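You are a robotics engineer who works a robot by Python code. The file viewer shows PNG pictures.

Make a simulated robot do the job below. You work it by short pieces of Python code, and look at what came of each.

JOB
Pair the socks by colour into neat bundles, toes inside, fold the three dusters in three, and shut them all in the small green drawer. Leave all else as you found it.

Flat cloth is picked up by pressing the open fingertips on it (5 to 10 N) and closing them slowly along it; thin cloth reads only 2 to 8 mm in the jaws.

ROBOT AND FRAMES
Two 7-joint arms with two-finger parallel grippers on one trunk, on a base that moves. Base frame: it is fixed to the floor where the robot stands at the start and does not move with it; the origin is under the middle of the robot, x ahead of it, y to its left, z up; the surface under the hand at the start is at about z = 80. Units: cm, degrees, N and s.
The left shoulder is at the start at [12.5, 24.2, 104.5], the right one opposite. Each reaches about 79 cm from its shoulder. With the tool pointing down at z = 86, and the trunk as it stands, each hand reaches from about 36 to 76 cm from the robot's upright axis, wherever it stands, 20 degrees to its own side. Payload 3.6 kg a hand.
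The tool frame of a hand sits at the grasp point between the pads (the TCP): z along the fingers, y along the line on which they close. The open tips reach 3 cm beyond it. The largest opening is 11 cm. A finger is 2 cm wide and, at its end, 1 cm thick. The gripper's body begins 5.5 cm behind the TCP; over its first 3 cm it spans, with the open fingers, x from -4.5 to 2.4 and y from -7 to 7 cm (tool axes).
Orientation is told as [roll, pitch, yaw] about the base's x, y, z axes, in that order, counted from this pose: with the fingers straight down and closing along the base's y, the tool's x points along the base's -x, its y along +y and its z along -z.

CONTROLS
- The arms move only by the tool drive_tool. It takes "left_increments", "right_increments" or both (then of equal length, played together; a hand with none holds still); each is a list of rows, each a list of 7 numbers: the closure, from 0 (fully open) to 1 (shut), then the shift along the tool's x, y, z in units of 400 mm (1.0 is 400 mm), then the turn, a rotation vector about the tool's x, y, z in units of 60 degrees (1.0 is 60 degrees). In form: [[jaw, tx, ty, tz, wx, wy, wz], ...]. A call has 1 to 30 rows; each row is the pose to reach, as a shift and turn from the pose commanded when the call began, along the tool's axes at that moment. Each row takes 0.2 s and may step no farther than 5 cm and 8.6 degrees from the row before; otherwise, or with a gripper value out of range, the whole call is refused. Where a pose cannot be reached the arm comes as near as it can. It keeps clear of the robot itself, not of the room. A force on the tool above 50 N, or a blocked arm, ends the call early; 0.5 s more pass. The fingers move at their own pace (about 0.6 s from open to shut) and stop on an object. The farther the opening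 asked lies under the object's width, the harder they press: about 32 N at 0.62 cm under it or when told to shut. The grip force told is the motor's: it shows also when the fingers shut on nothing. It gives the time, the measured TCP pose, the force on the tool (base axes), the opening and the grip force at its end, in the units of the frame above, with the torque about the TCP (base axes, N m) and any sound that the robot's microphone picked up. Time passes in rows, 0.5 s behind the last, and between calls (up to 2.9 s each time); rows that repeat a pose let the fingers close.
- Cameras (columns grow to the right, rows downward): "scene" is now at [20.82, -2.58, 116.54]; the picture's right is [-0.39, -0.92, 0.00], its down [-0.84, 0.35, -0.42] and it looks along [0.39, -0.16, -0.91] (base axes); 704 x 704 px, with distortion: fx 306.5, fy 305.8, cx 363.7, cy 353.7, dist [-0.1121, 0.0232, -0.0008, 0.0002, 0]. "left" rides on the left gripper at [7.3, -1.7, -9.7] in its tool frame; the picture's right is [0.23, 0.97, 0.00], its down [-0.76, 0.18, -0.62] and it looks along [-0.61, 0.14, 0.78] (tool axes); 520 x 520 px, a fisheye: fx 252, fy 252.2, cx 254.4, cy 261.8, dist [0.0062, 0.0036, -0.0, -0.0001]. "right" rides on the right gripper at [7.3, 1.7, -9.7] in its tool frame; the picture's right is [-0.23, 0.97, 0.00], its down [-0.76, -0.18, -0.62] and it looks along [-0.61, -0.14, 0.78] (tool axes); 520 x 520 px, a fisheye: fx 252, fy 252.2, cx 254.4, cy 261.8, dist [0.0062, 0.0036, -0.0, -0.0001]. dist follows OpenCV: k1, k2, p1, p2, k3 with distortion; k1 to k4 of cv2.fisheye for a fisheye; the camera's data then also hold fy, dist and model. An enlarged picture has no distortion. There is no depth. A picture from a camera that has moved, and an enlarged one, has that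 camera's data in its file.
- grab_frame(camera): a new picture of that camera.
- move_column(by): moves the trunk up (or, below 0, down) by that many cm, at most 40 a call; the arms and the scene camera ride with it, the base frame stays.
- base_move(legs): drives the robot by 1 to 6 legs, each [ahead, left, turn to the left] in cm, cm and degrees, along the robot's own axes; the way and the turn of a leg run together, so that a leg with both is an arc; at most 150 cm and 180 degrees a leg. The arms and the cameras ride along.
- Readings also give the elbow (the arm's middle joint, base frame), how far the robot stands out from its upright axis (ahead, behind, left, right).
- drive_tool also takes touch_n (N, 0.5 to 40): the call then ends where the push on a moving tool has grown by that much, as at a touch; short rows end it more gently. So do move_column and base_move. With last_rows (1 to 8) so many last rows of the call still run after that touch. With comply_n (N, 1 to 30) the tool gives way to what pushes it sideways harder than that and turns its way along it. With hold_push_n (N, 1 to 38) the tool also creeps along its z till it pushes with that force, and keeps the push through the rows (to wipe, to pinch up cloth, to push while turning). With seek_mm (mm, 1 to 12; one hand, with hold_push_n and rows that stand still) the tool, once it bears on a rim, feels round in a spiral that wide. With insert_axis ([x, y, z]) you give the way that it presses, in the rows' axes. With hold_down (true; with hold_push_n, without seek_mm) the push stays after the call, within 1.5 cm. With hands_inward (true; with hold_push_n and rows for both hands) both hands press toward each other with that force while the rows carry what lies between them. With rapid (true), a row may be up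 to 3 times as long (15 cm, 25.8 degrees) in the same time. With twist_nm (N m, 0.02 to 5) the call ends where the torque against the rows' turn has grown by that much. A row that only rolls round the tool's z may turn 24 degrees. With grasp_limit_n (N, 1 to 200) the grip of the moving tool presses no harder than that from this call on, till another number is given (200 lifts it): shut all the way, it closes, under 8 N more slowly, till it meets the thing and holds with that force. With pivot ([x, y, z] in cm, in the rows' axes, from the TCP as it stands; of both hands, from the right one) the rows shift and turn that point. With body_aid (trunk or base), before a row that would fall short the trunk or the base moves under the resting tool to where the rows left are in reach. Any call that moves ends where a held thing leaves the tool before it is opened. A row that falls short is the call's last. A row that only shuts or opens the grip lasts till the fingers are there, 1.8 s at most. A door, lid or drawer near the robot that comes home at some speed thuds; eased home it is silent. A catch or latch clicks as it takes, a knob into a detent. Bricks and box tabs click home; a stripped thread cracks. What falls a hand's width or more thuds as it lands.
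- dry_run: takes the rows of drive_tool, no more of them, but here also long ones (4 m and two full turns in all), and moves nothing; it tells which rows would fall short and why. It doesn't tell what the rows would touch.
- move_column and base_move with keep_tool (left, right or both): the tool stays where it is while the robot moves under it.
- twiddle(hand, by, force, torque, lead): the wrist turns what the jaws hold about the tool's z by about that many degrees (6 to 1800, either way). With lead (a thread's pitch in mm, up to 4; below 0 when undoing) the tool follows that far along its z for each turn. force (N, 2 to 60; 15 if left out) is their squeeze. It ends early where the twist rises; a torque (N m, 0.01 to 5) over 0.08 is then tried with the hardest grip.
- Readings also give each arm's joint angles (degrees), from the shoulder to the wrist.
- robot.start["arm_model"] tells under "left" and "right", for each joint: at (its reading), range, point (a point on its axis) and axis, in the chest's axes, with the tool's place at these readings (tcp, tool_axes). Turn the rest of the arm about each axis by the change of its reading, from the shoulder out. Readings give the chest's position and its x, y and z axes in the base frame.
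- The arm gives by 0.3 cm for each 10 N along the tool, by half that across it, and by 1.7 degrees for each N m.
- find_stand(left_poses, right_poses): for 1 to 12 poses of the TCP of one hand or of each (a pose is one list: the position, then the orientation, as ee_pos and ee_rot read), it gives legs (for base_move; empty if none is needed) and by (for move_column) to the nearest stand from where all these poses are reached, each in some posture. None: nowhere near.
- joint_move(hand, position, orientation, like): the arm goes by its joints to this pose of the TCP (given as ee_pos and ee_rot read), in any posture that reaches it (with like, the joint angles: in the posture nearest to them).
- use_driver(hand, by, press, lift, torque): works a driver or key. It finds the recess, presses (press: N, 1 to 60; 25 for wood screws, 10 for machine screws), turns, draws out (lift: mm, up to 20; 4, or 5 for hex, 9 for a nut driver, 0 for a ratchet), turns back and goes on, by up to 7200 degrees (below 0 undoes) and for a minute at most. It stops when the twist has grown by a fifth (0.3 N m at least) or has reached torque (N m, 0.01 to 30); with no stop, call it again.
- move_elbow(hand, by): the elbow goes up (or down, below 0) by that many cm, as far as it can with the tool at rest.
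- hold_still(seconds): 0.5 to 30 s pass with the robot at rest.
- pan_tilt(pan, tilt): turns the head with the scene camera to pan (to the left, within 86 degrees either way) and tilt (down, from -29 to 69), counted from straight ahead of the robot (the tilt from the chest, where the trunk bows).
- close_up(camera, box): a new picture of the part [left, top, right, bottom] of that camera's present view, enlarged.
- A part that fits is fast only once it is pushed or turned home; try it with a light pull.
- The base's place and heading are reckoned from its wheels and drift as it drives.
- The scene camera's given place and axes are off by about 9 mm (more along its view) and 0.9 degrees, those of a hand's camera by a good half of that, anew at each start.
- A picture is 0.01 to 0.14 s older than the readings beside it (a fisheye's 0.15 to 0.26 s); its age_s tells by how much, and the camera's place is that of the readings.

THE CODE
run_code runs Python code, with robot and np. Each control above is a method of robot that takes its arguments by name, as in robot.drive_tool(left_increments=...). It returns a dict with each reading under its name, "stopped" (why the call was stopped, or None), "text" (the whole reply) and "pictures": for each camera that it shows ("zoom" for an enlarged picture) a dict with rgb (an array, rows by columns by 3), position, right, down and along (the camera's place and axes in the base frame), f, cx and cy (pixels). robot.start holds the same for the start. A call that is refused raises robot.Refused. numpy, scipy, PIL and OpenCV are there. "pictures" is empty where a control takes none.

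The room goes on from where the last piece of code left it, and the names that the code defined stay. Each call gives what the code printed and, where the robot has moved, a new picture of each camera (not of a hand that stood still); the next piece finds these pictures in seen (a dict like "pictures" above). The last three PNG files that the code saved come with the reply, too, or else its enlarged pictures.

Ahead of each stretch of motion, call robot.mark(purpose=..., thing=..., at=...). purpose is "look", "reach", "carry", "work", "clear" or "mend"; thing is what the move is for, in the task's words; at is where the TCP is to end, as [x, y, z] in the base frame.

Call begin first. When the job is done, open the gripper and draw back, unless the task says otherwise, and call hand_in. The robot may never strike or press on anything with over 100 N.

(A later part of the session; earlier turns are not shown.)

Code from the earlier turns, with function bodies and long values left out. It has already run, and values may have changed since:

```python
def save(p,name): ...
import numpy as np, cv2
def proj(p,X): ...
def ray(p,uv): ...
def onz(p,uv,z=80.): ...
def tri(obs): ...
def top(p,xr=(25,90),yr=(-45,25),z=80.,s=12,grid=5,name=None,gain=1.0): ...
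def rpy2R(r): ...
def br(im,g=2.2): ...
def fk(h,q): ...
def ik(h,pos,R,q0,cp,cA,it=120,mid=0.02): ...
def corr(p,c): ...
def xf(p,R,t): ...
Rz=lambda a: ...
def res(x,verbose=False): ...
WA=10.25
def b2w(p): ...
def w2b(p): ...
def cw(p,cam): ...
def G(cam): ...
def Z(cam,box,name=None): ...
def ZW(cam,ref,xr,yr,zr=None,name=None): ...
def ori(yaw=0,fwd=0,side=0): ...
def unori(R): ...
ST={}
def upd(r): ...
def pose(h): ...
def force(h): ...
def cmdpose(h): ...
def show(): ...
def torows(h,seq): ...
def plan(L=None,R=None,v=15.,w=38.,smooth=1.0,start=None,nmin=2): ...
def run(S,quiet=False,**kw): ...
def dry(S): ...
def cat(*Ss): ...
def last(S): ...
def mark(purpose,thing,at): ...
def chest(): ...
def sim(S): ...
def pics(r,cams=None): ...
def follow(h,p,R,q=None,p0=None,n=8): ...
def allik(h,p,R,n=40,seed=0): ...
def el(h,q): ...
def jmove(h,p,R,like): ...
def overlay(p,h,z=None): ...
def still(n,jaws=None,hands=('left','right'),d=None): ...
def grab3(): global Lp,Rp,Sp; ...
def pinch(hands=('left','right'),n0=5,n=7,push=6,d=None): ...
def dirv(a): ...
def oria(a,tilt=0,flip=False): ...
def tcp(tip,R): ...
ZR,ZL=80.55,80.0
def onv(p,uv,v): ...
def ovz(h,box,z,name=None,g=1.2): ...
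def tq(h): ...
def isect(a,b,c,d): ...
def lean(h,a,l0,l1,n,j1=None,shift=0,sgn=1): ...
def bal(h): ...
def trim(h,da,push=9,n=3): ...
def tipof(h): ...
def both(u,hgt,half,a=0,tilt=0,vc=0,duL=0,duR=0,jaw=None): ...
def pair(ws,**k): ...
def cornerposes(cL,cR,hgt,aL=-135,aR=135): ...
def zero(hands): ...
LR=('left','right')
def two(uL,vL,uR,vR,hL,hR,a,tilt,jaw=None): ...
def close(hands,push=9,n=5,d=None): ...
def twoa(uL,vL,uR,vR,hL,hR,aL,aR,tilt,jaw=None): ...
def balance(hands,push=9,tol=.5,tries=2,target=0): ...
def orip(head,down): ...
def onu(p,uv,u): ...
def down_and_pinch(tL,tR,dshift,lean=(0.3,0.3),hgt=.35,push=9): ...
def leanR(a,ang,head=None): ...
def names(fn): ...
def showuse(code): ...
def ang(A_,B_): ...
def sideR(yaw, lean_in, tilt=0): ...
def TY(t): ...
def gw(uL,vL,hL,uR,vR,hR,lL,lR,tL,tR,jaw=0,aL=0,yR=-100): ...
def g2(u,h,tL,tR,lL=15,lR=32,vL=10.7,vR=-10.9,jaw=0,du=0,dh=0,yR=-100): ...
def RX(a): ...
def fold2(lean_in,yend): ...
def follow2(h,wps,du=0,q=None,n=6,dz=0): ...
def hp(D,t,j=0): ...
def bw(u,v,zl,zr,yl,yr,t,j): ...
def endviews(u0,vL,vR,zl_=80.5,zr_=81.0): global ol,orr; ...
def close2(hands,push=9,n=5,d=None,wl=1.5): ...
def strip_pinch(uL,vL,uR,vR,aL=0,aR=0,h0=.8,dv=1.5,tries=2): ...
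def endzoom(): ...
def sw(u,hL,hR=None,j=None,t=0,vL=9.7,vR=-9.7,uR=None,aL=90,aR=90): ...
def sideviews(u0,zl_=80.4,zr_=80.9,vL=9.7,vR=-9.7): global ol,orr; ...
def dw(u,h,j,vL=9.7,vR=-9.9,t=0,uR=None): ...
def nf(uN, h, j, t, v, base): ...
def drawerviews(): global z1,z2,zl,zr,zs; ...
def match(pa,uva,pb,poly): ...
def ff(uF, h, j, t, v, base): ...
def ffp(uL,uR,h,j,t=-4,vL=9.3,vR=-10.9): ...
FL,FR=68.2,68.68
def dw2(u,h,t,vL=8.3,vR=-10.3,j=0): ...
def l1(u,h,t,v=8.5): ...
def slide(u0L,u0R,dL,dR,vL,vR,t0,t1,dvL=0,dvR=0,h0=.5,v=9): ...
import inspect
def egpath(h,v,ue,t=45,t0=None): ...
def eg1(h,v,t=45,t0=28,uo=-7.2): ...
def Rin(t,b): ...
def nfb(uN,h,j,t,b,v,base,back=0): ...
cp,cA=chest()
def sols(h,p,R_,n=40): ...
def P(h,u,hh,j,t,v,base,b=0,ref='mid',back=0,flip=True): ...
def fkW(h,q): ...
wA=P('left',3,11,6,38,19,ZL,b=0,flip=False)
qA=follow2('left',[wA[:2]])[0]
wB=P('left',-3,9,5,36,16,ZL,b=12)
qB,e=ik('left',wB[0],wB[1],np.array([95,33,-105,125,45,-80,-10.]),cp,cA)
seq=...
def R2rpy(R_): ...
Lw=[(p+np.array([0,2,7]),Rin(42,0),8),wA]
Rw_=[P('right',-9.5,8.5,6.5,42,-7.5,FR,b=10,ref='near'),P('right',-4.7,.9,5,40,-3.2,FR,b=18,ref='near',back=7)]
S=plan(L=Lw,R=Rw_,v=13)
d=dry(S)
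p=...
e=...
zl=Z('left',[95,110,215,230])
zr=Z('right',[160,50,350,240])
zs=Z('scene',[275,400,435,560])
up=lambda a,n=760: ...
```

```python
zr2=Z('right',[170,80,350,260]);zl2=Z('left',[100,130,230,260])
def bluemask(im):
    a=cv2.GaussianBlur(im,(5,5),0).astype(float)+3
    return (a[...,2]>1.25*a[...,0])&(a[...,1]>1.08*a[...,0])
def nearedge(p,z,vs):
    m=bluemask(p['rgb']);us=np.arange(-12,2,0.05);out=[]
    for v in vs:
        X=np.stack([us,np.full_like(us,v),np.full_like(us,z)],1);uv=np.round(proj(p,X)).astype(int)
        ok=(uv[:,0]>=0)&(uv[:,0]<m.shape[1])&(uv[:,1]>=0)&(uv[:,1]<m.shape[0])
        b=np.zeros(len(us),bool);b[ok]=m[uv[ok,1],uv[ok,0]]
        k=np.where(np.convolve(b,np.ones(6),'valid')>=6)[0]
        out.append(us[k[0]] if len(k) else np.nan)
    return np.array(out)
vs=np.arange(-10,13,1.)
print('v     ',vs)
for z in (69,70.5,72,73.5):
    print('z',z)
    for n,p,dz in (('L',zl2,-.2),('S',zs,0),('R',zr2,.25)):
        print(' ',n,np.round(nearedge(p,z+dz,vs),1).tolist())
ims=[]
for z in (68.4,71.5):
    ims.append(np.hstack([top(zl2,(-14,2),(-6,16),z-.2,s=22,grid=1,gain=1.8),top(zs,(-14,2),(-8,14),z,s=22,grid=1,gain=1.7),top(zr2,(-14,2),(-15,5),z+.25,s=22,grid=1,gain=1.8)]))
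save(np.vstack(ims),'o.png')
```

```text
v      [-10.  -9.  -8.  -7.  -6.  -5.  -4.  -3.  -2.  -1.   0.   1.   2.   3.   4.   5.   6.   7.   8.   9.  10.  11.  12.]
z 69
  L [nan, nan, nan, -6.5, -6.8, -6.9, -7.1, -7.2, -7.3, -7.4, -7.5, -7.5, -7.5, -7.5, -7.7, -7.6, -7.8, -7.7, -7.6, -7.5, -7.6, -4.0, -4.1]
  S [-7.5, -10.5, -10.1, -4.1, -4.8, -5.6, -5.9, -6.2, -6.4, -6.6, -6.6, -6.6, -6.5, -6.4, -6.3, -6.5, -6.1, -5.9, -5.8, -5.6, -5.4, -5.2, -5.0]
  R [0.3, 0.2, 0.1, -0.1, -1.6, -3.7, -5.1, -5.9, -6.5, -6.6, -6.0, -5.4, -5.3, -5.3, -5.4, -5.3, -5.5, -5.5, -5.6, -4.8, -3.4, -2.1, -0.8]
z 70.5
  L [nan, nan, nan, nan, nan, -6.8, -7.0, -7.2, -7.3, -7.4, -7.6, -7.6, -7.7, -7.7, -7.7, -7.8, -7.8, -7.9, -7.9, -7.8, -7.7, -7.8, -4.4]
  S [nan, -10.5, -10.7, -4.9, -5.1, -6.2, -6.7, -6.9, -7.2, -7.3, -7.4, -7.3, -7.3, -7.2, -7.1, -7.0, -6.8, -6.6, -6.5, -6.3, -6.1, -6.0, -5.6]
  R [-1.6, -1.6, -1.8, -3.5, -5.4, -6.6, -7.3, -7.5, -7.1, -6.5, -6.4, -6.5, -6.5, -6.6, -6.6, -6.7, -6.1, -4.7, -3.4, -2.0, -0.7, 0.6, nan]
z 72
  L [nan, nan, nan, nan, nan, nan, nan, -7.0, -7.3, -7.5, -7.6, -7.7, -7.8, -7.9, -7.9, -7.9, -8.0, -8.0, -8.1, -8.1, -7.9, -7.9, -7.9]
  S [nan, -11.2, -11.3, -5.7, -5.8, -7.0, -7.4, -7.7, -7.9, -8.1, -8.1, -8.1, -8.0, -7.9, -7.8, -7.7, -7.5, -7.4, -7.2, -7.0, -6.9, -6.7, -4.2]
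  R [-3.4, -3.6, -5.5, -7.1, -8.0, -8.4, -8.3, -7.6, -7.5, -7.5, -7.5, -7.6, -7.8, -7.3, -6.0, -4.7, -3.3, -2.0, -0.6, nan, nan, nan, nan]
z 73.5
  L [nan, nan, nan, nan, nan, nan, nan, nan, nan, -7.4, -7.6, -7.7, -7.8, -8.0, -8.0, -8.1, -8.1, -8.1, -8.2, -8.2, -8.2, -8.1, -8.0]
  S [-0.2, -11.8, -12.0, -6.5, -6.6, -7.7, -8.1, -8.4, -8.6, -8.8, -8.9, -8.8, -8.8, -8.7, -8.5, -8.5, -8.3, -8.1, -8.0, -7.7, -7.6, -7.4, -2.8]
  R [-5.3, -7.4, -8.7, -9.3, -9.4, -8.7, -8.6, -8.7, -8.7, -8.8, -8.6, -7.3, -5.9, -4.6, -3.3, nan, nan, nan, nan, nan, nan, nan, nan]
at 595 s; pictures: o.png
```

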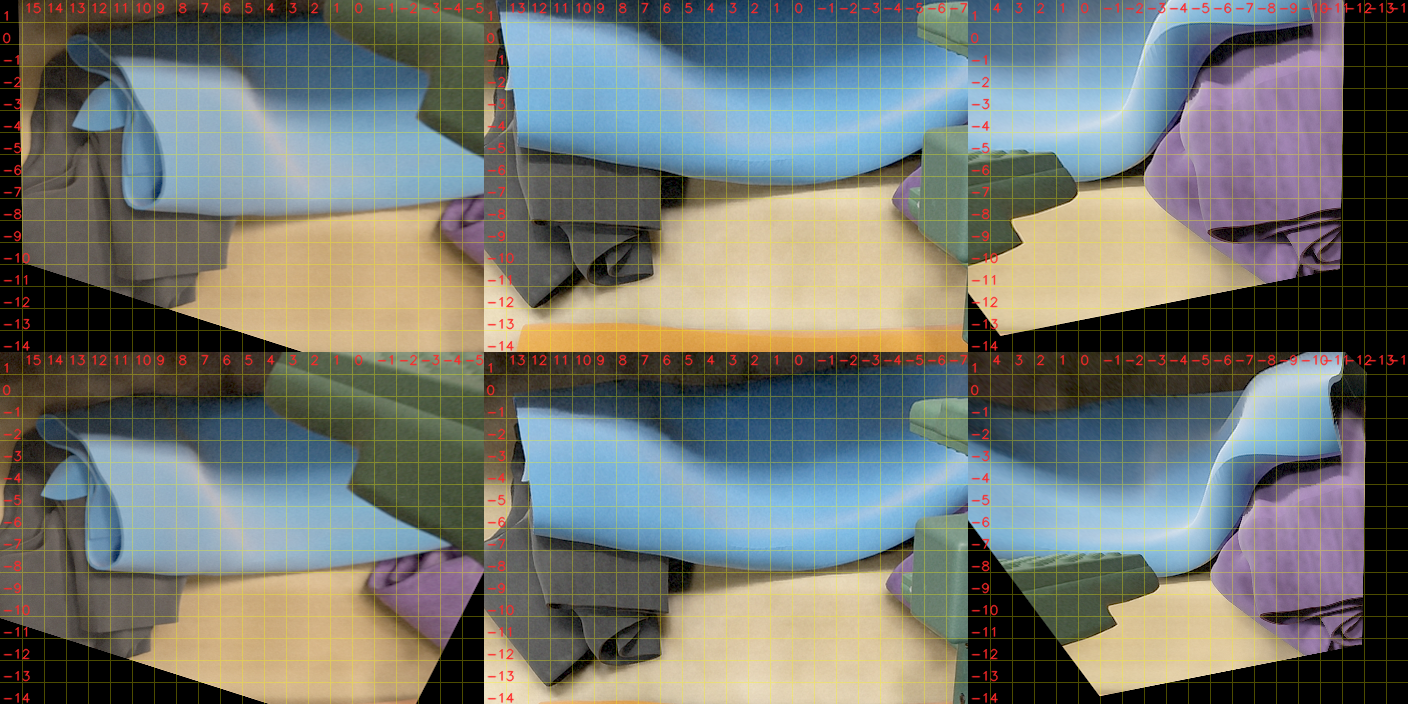

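```python
Lw=[P('left',-10.5,11.5,4.6,39,11.5,FL,b=5,ref='near'),P('left',-7.6,3.0,4,40,9.8,FL,ref='near',back=3.5)]
Rw_=[P('right',-8.6,7.0,4.2,40,-7.3,FR,b=8,ref='near'),P('right',-3.8,4.0,3.4,40,-8.9,FR,ref='near',back=3.5)]
S=plan(L=Lw,R=Rw_,v=13)
d=dry(S)
if 'every row' in d['text']:
    mark('mend','blue duster',Lw[-1][0])
    r=run(S)
    grab3()
    zl=Z('left',[160,110,340,290]);zr=Z('right',[190,110,370,290])
    save(np.hstack([up(br(zl['rgb'],1.9)),up(br(zr['rgb'],1.9))]),'e.png')
```

```text
dry 9 rows: every row is in reach
left joints allow a turn about the tool's z of: [260.0, -200.0] | right joints allow a turn about the tool's z of: [200.0, -250.0]
L [-10.23   9.84  77.36] [-89.5  40.1   0.5] F [ 0.1 -0.   0.6] w 3.9 g 0.0 q [  94   28 -107  135   68 -120   61] el [-15.  37.  97.]
R [-6.72 -8.95 78.69] [90.2 39.7  0.5] F [0.5 0.2 0.1] w 3.45 g 0.1 q [  93   32 -101  131   66 -112   49] el [-16. -38.  97.]
t 597.1 stopped None
at 597 s; pictures: scene, right, left, e.png
```

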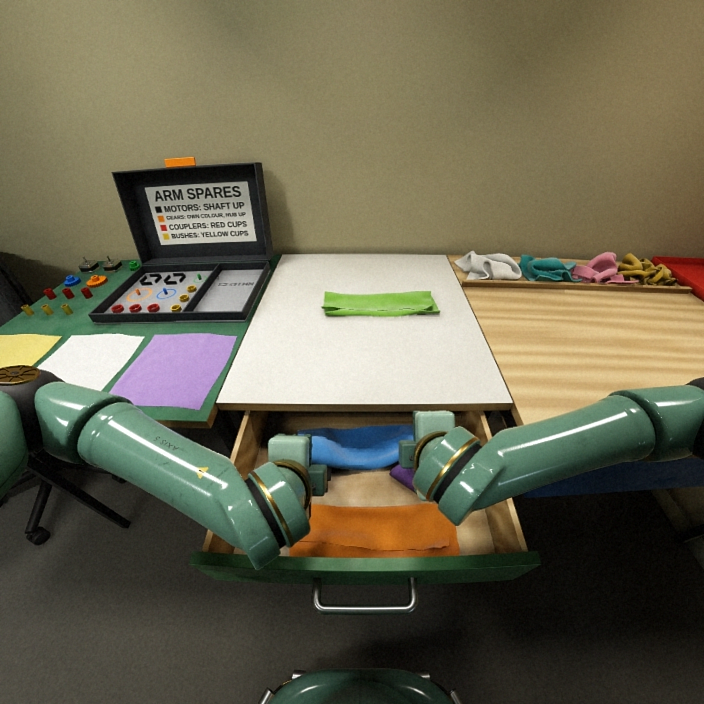

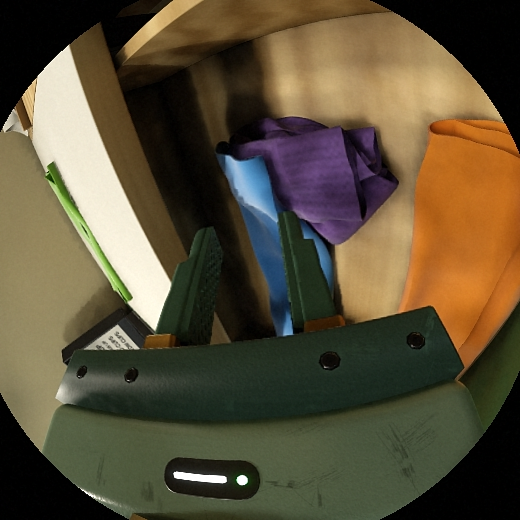

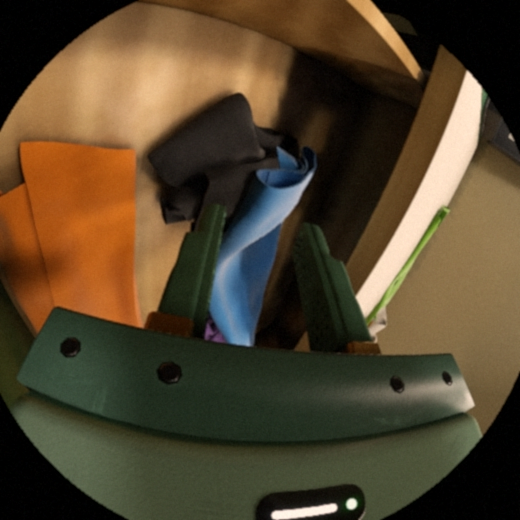

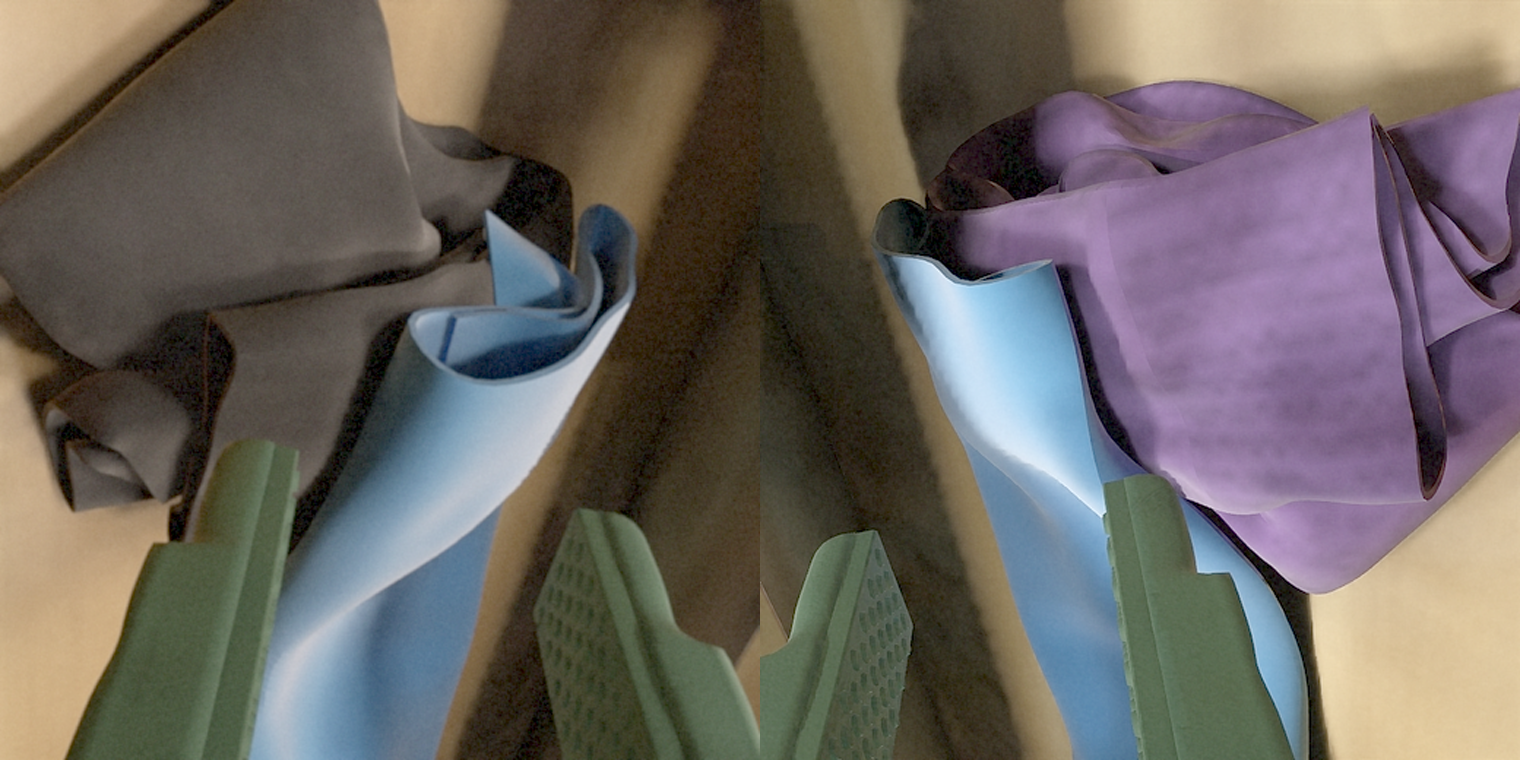

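```python
save(np.hstack([up(br(zl2['rgb'],1.9)),up(br(zr2['rgb'],1.9))]),'e2.png')
k=520/760
def sec(p,v,ur,zr_,s=60,g=1.9):
    us=np.arange(ur[0],ur[1],1/s);zz=np.arange(zr_[1],zr_[0],-1/s);U,Zz=np.meshgrid(us,zz)
    uv=proj(p,np.stack([U.ravel(),np.full(U.size,v),Zz.ravel()],1)).astype(np.float32)
    im=br(cv2.remap(p['rgb'],uv[:,0].reshape(U.shape),uv[:,1].reshape(U.shape),cv2.INTER_LINEAR),g).copy()
    for u in range(int(np.ceil(ur[0])),int(ur[1])+1):
        x=int((u-ur[0])*s);cv2.line(im,(x,0),(x,im.shape[0]),(255,255,0),1);cv2.putText(im,str(u),(x+2,12),0,.45,(255,0,0),1)
    for z in range(int(np.ceil(zr_[0])),int(zr_[1])+1):
        y=int((zr_[1]-z)*s);cv2.line(im,(0,y),(im.shape[1],y),(255,255,0),1);cv2.putText(im,str(z),(2,y-2),0,.45,(255,0,0),1)
    return im
print('L vs scene',tri([(zl,(412*k,322*k)),(zs,(119,255))]))
print('L tuck vs scene',tri([(zl,(487*k,211*k)),(zs,(114,204))]))
print('L cuff vs scene',tri([(zl,(210*k,311*k)),(zs,(117,328))]))
save(np.hstack([sec(zl,12.4,(-12,1),(68,77),50),sec(zr,-11.3,(-10,3),(68,77),50)]),'o.png')
```

```text
L vs scene (array([-6.22, 11.66, 71.43]), [0.04, 0.04])
L tuck vs scene (array([-2.34, 12.92, 68.94]), [0.09, 0.09])
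L cuff vs scene (array([-9.12, 11.42, 69.95]), [0.35, 0.35])
at 597 s; pictures: e2.png, o.png
```

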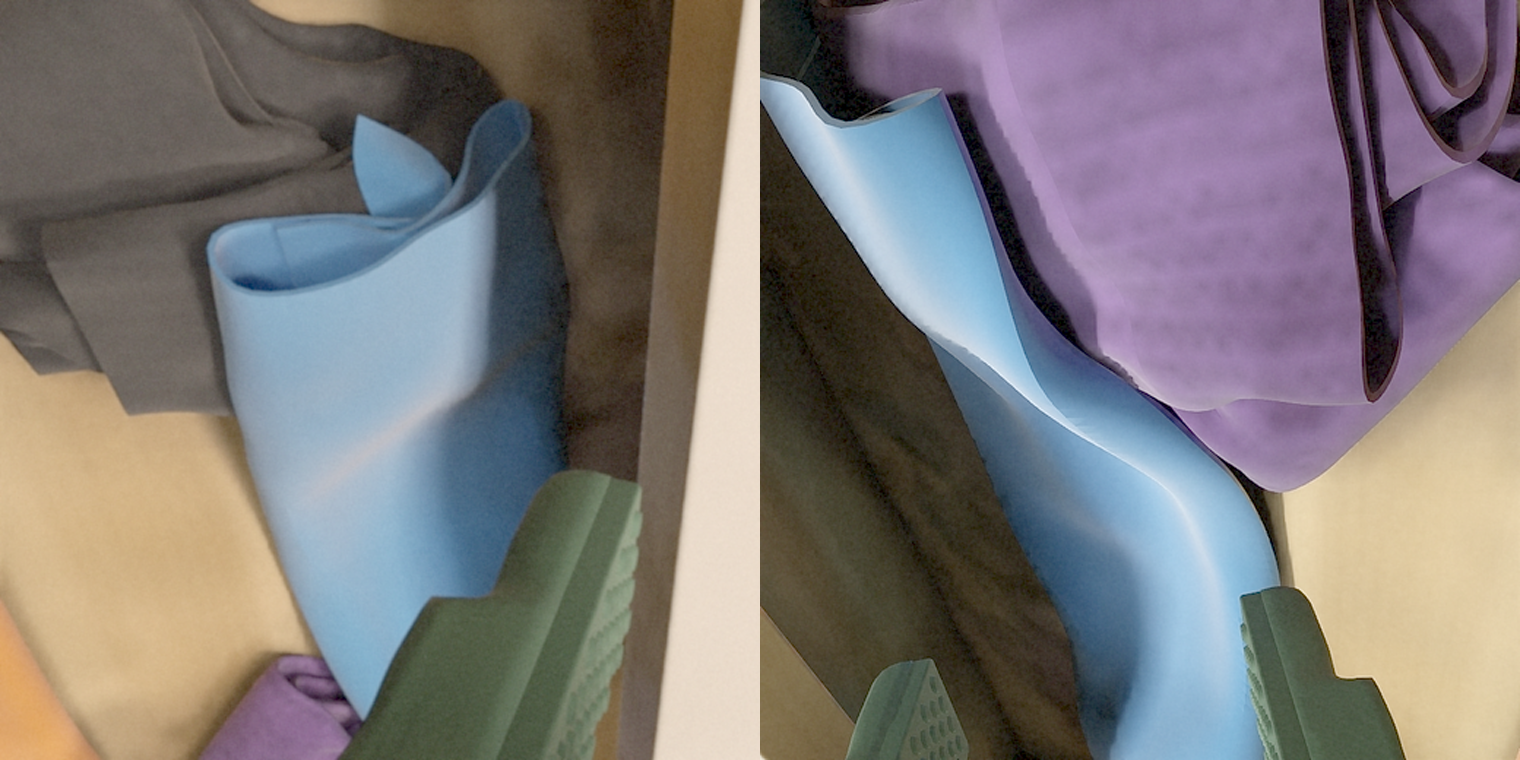

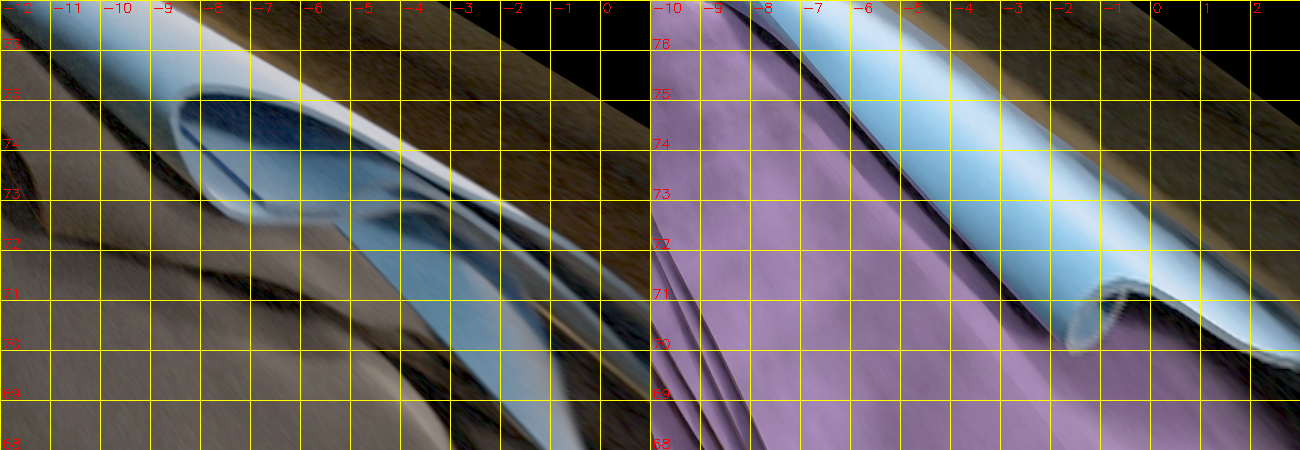

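```python
def tri_rays(rs):
    A=np.zeros((3,3));b=np.zeros(3)
    for o,d in rs:
        d=np.array(d,float);d/=np.linalg.norm(d);M=np.eye(3)-np.outer(d,d);A+=M;b+=M@np.array(o,float)
    X=np.linalg.solve(A,b);return np.round(X,2),[round(float(np.linalg.norm(np.cross(X-o,d/np.linalg.norm(d)))),2) for o,d in [(np.array(o,float),np.array(d,float)) for o,d in rs]]
rr=lambda p,uv:(p['position'],ray(p,np.array([uv],float))[0])
print('L tube',tri_rays([rr(zl,(413*k,320*k)),rr(zl2,(213*k,238*k))]))
print('L tuck',tri_rays([rr(zl,(487*k,211*k)),rr(zl2,(358*k,116*k))]))
print('L cuff',tri_rays([rr(zl,(210*k,311*k)),rr(zl2,(42*k,226*k))]))
print('L midlayer',tri_rays([rr(zl,(455*k,315*k)),rr(zl2,(277*k,224*k))]))
o=np.array([-12.78,-16.9,87.57])
print('R corner',tri_rays([rr(zr,(294*k,262*k)),rr(zr2,(180*k,90*k)),(o,np.array([-3.4,-10.8,70.7])-o)]),tri_rays([rr(zr,(294*k,262*k)),rr(zr2,(180*k,90*k))]))
print('R valley',tri_rays([rr(zr,(210*k,283*k)),rr(zr2,(85*k,124*k))]))
print('R cuffend',tri_rays([rr(zr,(671*k,498*k)),rr(zr2,(614*k,401*k))]))
print(zl['position'],zr['position'])
# left-hand view of table edge / floor for its own offset
print('tipL',tipof('left'),'tipR',tipof('right'))
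```

```text
L tube (array([-7.93, 12.62, 73.12]), [0.15, 0.15])
L tuck (array([-4.3 , 13.63, 70.71]), [0.18, 0.18])
L cuff (array([-10.57,  12.21,  71.51]), [0.16, 0.16])
L midlayer (array([-6.67, 12.57, 72.78]), [0.19, 0.19])
R corner (array([ -5.44, -12.62,  74.28]), [0.14, 0.36, 0.5]) (array([ -5.06, -12.73,  73.84]), [0.11, 0.11])
R valley (array([ -3.82, -12.61,  74.51]), [0.09, 0.09])
R cuffend (array([-10.3 ,  -8.51,  72.17]), [0.09, 0.09])
[-17.93  16.91  83.28] [-14.49 -16.43  84.67]
tipL [-8.3   9.86 75.07] tipR [-4.81 -8.93 76.38]
at 597 s; pictures: none, as the robot has not moved
```

```python
zlp,zrp=zl,zr
Lw=[P('left',-8.7,72.1-FL,4.2,40,9.8,FL,ref='near')]
Rw_=[P('right',-5.9,73.2-FR,3.4,40,-9.4,FR,ref='near')]
S=plan(L=Lw,R=Rw_,v=4)
r=run(S)
grab3()
zl=Z('left',[170,140,320,290]);zr=Z('right',[200,140,350,290])
save(np.hstack([up(br(zl['rgb'],1.9)),up(br(zr['rgb'],1.9))]),'e.png')
```

```text
left joints allow a turn about the tool's z of: [250.0, -200.0] | right joints allow a turn about the tool's z of: [200.0, -250.0]
L [-9.01  9.74 75.76] [-90.2  40.1   0.1] F [-0.1  0.2  0.8] w 4.2 g 0.1 q [  92   29 -108  131   63 -114   56] el [-16.  38.  96.]
R [-6.49 -9.39 76.63] [89.5 40.1 -0.5] F [ 0.4 -0.1 -0.1] w 3.45 g 0.0 q [  90   32 -102  129   62 -111   48] el [-17. -38.  96.]
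t 598.5 stopped None
at 599 s; pictures: scene, right, left, e.png
```

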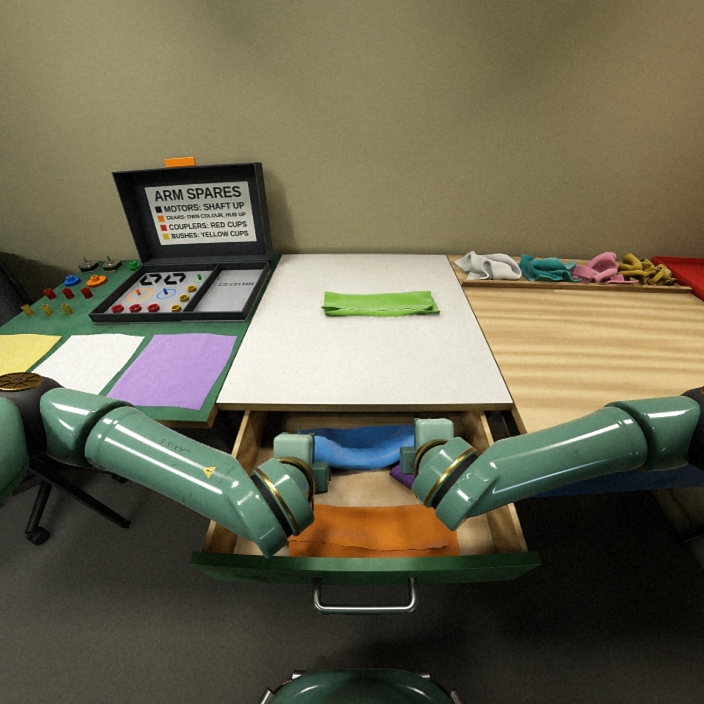

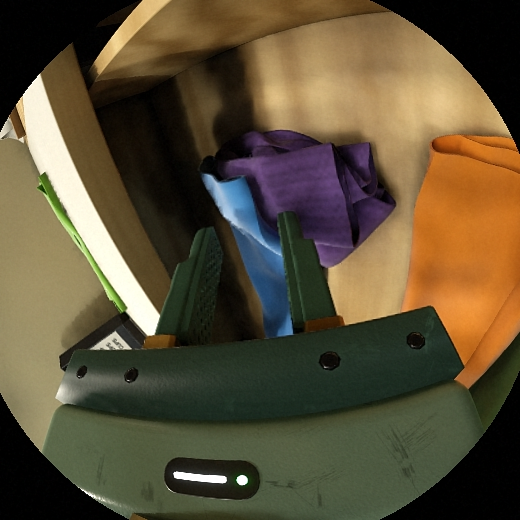

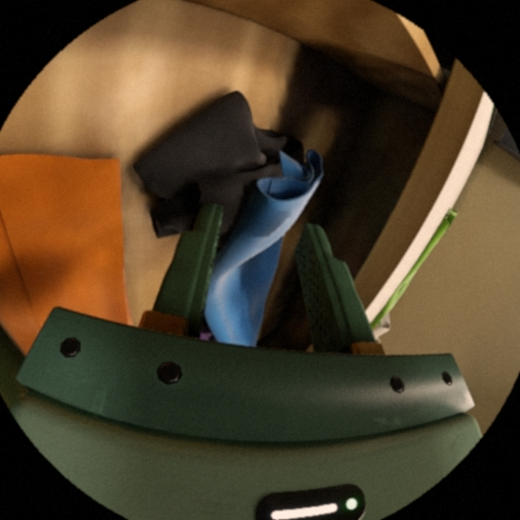

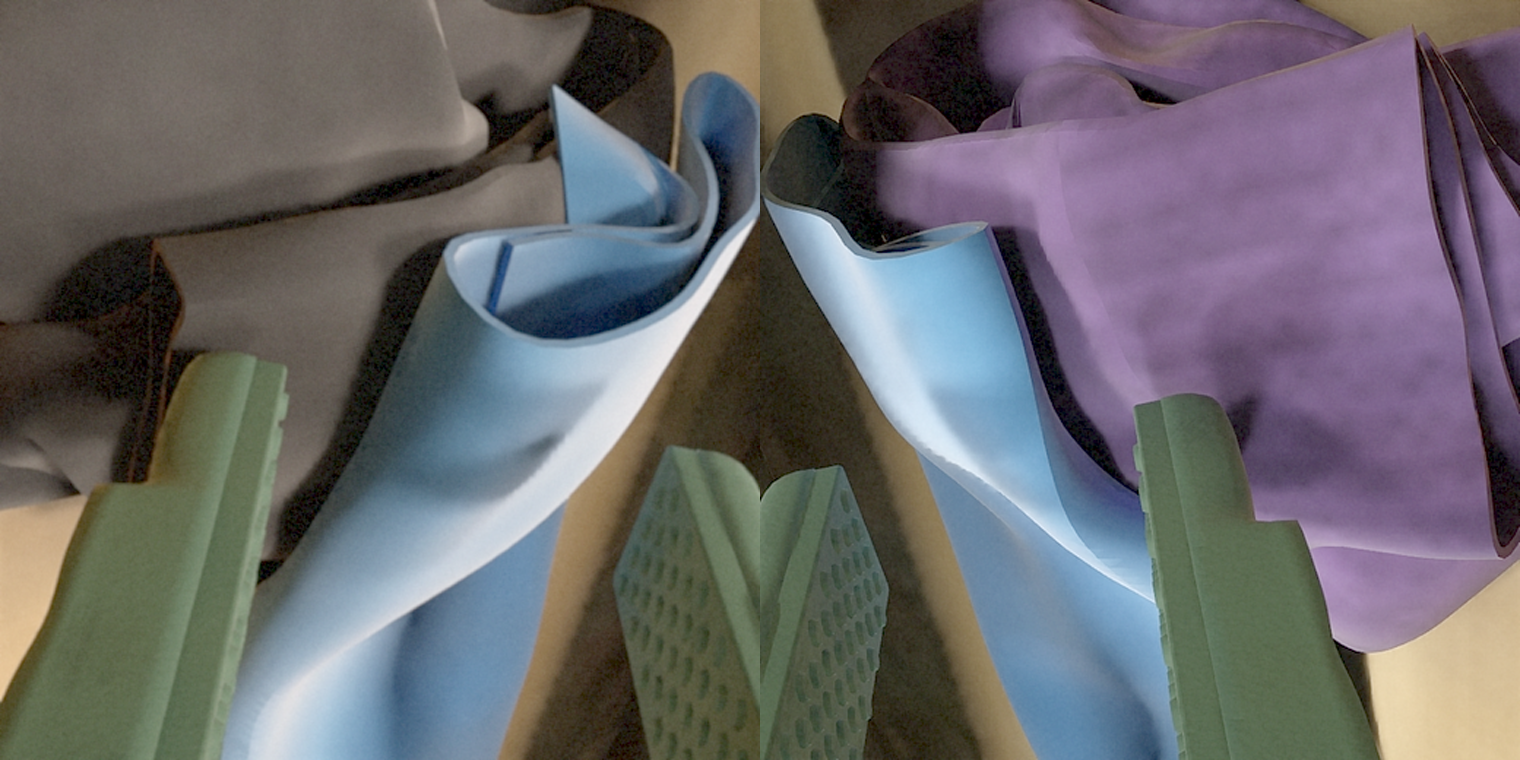

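```python
print('L tube',tri_rays([rr(zl,(448*k,245*k)),rr(zlp,(413*k,318*k))]),tri_rays([rr(zl,(448*k,245*k)),rr(zlp,(413*k,318*k)),rr(zl2,(213*k,238*k))]))
print('L mid',tri_rays([rr(zl,(510*k,242*k)),rr(zlp,(455*k,316*k))]))
print('L cuff',tri_rays([rr(zl,(155*k,239*k)),rr(zlp,(210*k,311*k))]))
print('R corner',tri_rays([rr(zr,(226*k,225*k)),rr(zrp,(294*k,262*k))]),tri_rays([rr(zr,(226*k,225*k)),rr(zrp,(294*k,262*k)),rr(zr2,(180*k,90*k))]))
print('R cuffend',tri_rays([rr(zr,(744*k,556*k)),rr(zrp,(671*k,498*k))]))
# fold silhouette at the fingers' v, and finger tip as seen
for nm,p,px,vv in (('L fold',zl,[(420,305),(395,360),(365,430),(330,500),(300,545)],None),('R fold',zr,[(245,280),(265,335),(285,395),(320,450),(370,490)],None)):
    for q_ in px:
        print(nm,q_,[np.round(onz(p,np.array([q_])*k,z)[0],1).tolist() for z in ((71.5,72.5,73.5) if nm[0]=='L' else (72.5,73.5,74.5))])
print('L tip seen',onv(zl,np.array([[287,368]])*k,10.74),'R tip seen',onv(zr,np.array([[376,406]])*k,-10.39))
```

```text
L tube (array([-6.37, 11.81, 71.55]), [0.06, 0.06]) (array([-7.92, 12.59, 73.06]), [0.05, 0.14, 0.14])
L mid (array([-5.49, 11.88, 71.75]), [0.05, 0.05])
L cuff (array([-10.28,  11.91,  71.06]), [0.06, 0.06])
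R corner (array([ -4.84, -12.54,  73.6 ]), [0.02, 0.02]) (array([ -5.16, -12.74,  73.94]), [0.04, 0.09, 0.13])
R cuffend (array([-10.42,  -8.6 ,  72.41]), [0.02, 0.02])
L fold (420, 305) [-6.7, -7.6, -8.6]
L fold (395, 360) [-6.9, -7.8, -8.8]
L fold (365, 430) [-7.2, -8.1, -9.0]
L fold (330, 500) [-7.5, -8.4, -9.3]
L fold (300, 545) [-7.9, -8.8, -9.7]
R fold (245, 280) [-3.8, -4.8, -5.9]
R fold (265, 335) [-3.9, -4.9, -6.0]
R fold (285, 395) [-4.0, -5.0, -6.0]
R fold (320, 450) [-4.4, -5.4, -6.4]
R fold (370, 490) [-5.2, -6.1, -7.0]
L tip seen [[-9.09 10.74 72.05]] R tip seen [[ -6.42 -10.39  73.45]]
at 599 s; pictures: none, as the robot has not moved
```

```python
zlp,zrp=zl,zr
Lw=[P('left',-8.2,71.45-FL,4.2,40,9.8,FL,ref='near'),P('left',-6.6,71.3-FL,4.2,40,9.8,FL,ref='near')]
Rw_=[P('right',-5.4,72.4-FR,3.4,40,-9.8,FR,ref='near'),P('right',-3.8,72.1-FR,3.4,40,-9.8,FR,ref='near')]
S=plan(L=Lw,R=Rw_,v=2.5,smooth=0.5)
r=run(S)
grab3()
zl=Z('left',[170,140,320,290]);zr=Z('right',[200,140,350,290])
save(np.hstack([up(br(zl['rgb'],1.9)),up(br(zr['rgb'],1.9))]),'e.png')
```

```text
left joints allow a turn about the tool's z of: [250.0, -200.0] | right joints allow a turn about the tool's z of: [210.0, -240.0]
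L [-6.93  9.78 74.96] [-90.2  39.9  -0.2] F [0.2 0.1 0.8] w 4.2 g 0.0 q [  92   29 -108  127   60 -108   51] el [-16.  38.  96.]
R [-4.46 -9.75 75.45] [90.1 40.1 -0.1] F [ 0.4 -0.2 -0.1] w 3.45 g 0.1 q [  90   33 -103  124   58 -104   42] el [-17. -38.  96.]
t 600.2 stopped None
at 601 s; pictures: scene, right, left, e.png
```

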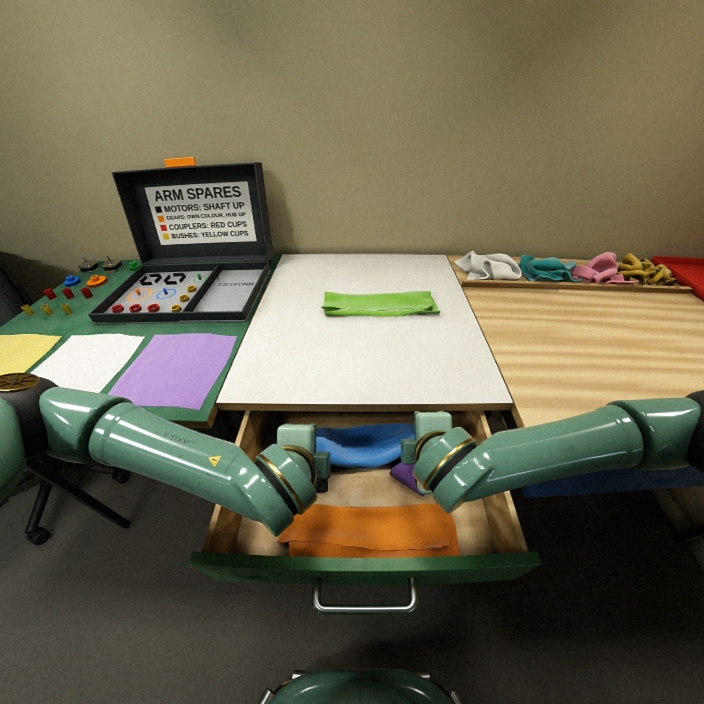

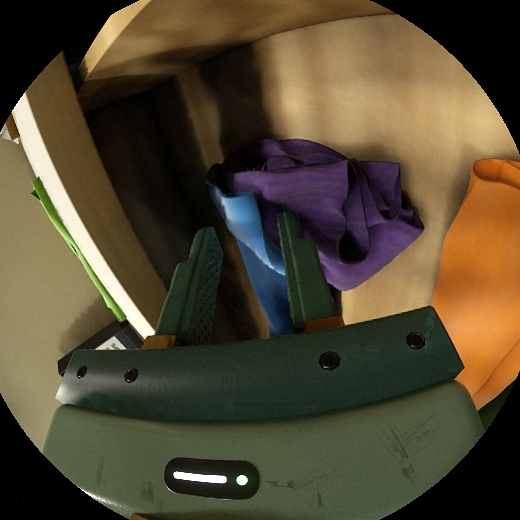

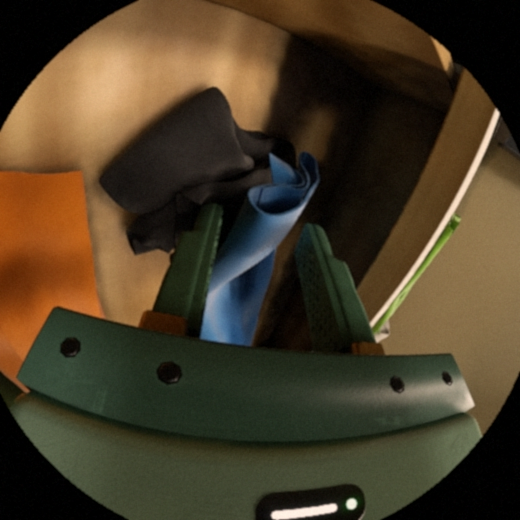

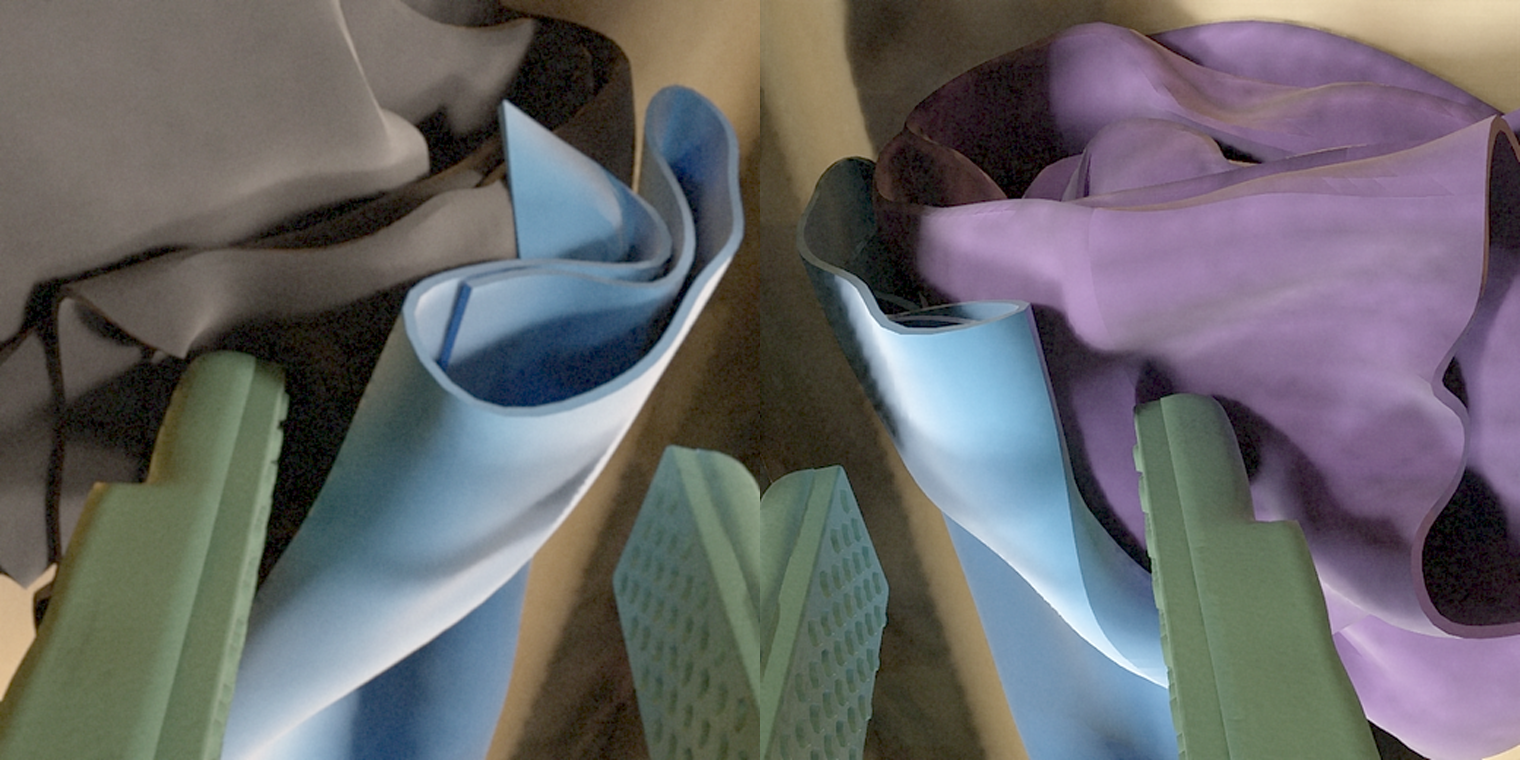

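```python
def secf(h,p,v,ur,zr_,s=70):
    im=sec(p,v,ur,zr_,s)
    q,R_=pose(h);j=ST[h+'_grip_width'];tp=q+3*R_[:,2]
    for sg in (1,-1):
        a=tp+sg*R_[:,1]*j/2;pts=[a,a-5*R_[:,2],a-5*R_[:,2]+sg*R_[:,1]*1.3,a+sg*R_[:,1]*0.9,a]
        cv2.polylines(im,[np.array([[(x[0]-ur[0])*s,(zr_[1]-x[2])*s] for x in pts]).astype(np.int32)],False,(255,0,255),2)
    return im
save(np.hstack([secf('left',zl,12.2,(-10,1),(68,77),60),secf('right',zr,-12.6,(-8,3),(69,78),60)]),'o.png')
print('L tip seen',onv(zl,np.array([[287,368]])*k,10.78),'R tip seen',onv(zr,np.array([[376,406]])*k,-10.75))
for nm,p,px,zz in (('L',zl,[(402,315),(375,380),(345,445),(310,515),(270,575)],(72,73)),('R',zr,[(272,310),(290,370),(305,440),(325,510),(370,560)],(73,74))):
    for q_ in px: print(nm,q_,[np.round(onz(p,np.array([q_])*k,z)[0],1).tolist() for z in zz])
```

```text
L tip seen [[-7.06 10.78 71.31]] R tip seen [[ -4.33 -10.75  72.27]]
L (402, 315) [-6.1, -7.1]
L (375, 380) [-6.3, -7.2]
L (345, 445) [-6.6, -7.5]
L (310, 515) [-6.9, -7.8]
L (270, 575) [-7.4, -8.2]
R (272, 310) [-3.7, -4.7]
R (290, 370) [-3.8, -4.8]
R (305, 440) [-3.8, -4.8]
R (325, 510) [-3.8, -4.8]
R (370, 560) [-4.4, -5.3]
at 601 s; pictures: o.png
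```

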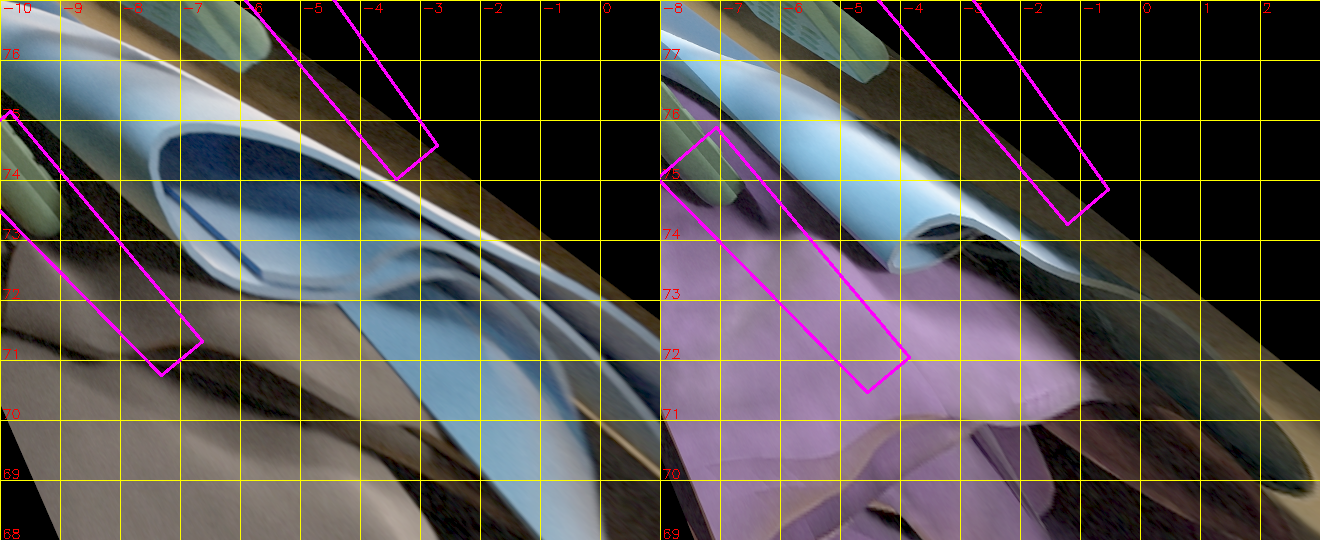

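```python
Lw=[P('left',u,z-FL,j,40,9.8,FL,ref='near') for u,z,j in ((-5.9,71.8,3.2),(-5.7,72.4,1.7),(-5.8,72.8,0.0))]
Rw_=[P('right',u,z-FR,j,40,-9.8,FR,ref='near') for u,z,j in ((-3.15,72.55,2.6),(-2.95,73.1,1.4),(-3.0,73.5,0.0))]
S=plan(L=Lw,R=Rw_,v=2.0,smooth=0.3)
print(len(S['left']),[round(s[2],1) for s in S['left']])
S=cat(S,{h:[S[h][-1]]*2 for h in LR})
r=run(S)
grab3()
zl=Z('left',[170,140,320,290]);zr=Z('right',[200,140,350,290])
save(np.hstack([up(br(zl['rgb'],1.9)),up(br(zr['rgb'],1.9))]),'e.png')
```

```text
5 [3.6, 2.5, 1.4, 0.6, 0.0]
left joints allow a turn about the tool's z of: [250.0, -200.0] | right joints allow a turn about the tool's z of: [210.0, -240.0]
L [-7.67  9.87 75.12] [-90.2  39.7  -0.2] F [ 0.1 -0.3  0.6] w 0.25 g 32.0 q [  93   29 -108  129   61 -110   53] el [-16.  38.  97.]
R [-4.9  -9.81 75.82] [90.1 39.9 -0.1] F [ 0.6 -0.3 -0.2] w 0.3 g 7.0 q [  90   33 -102  126   59 -106   43] el [-17. -38.  96.]
t 603.1 stopped None
at 603 s; pictures: scene, right, left, e.png
```

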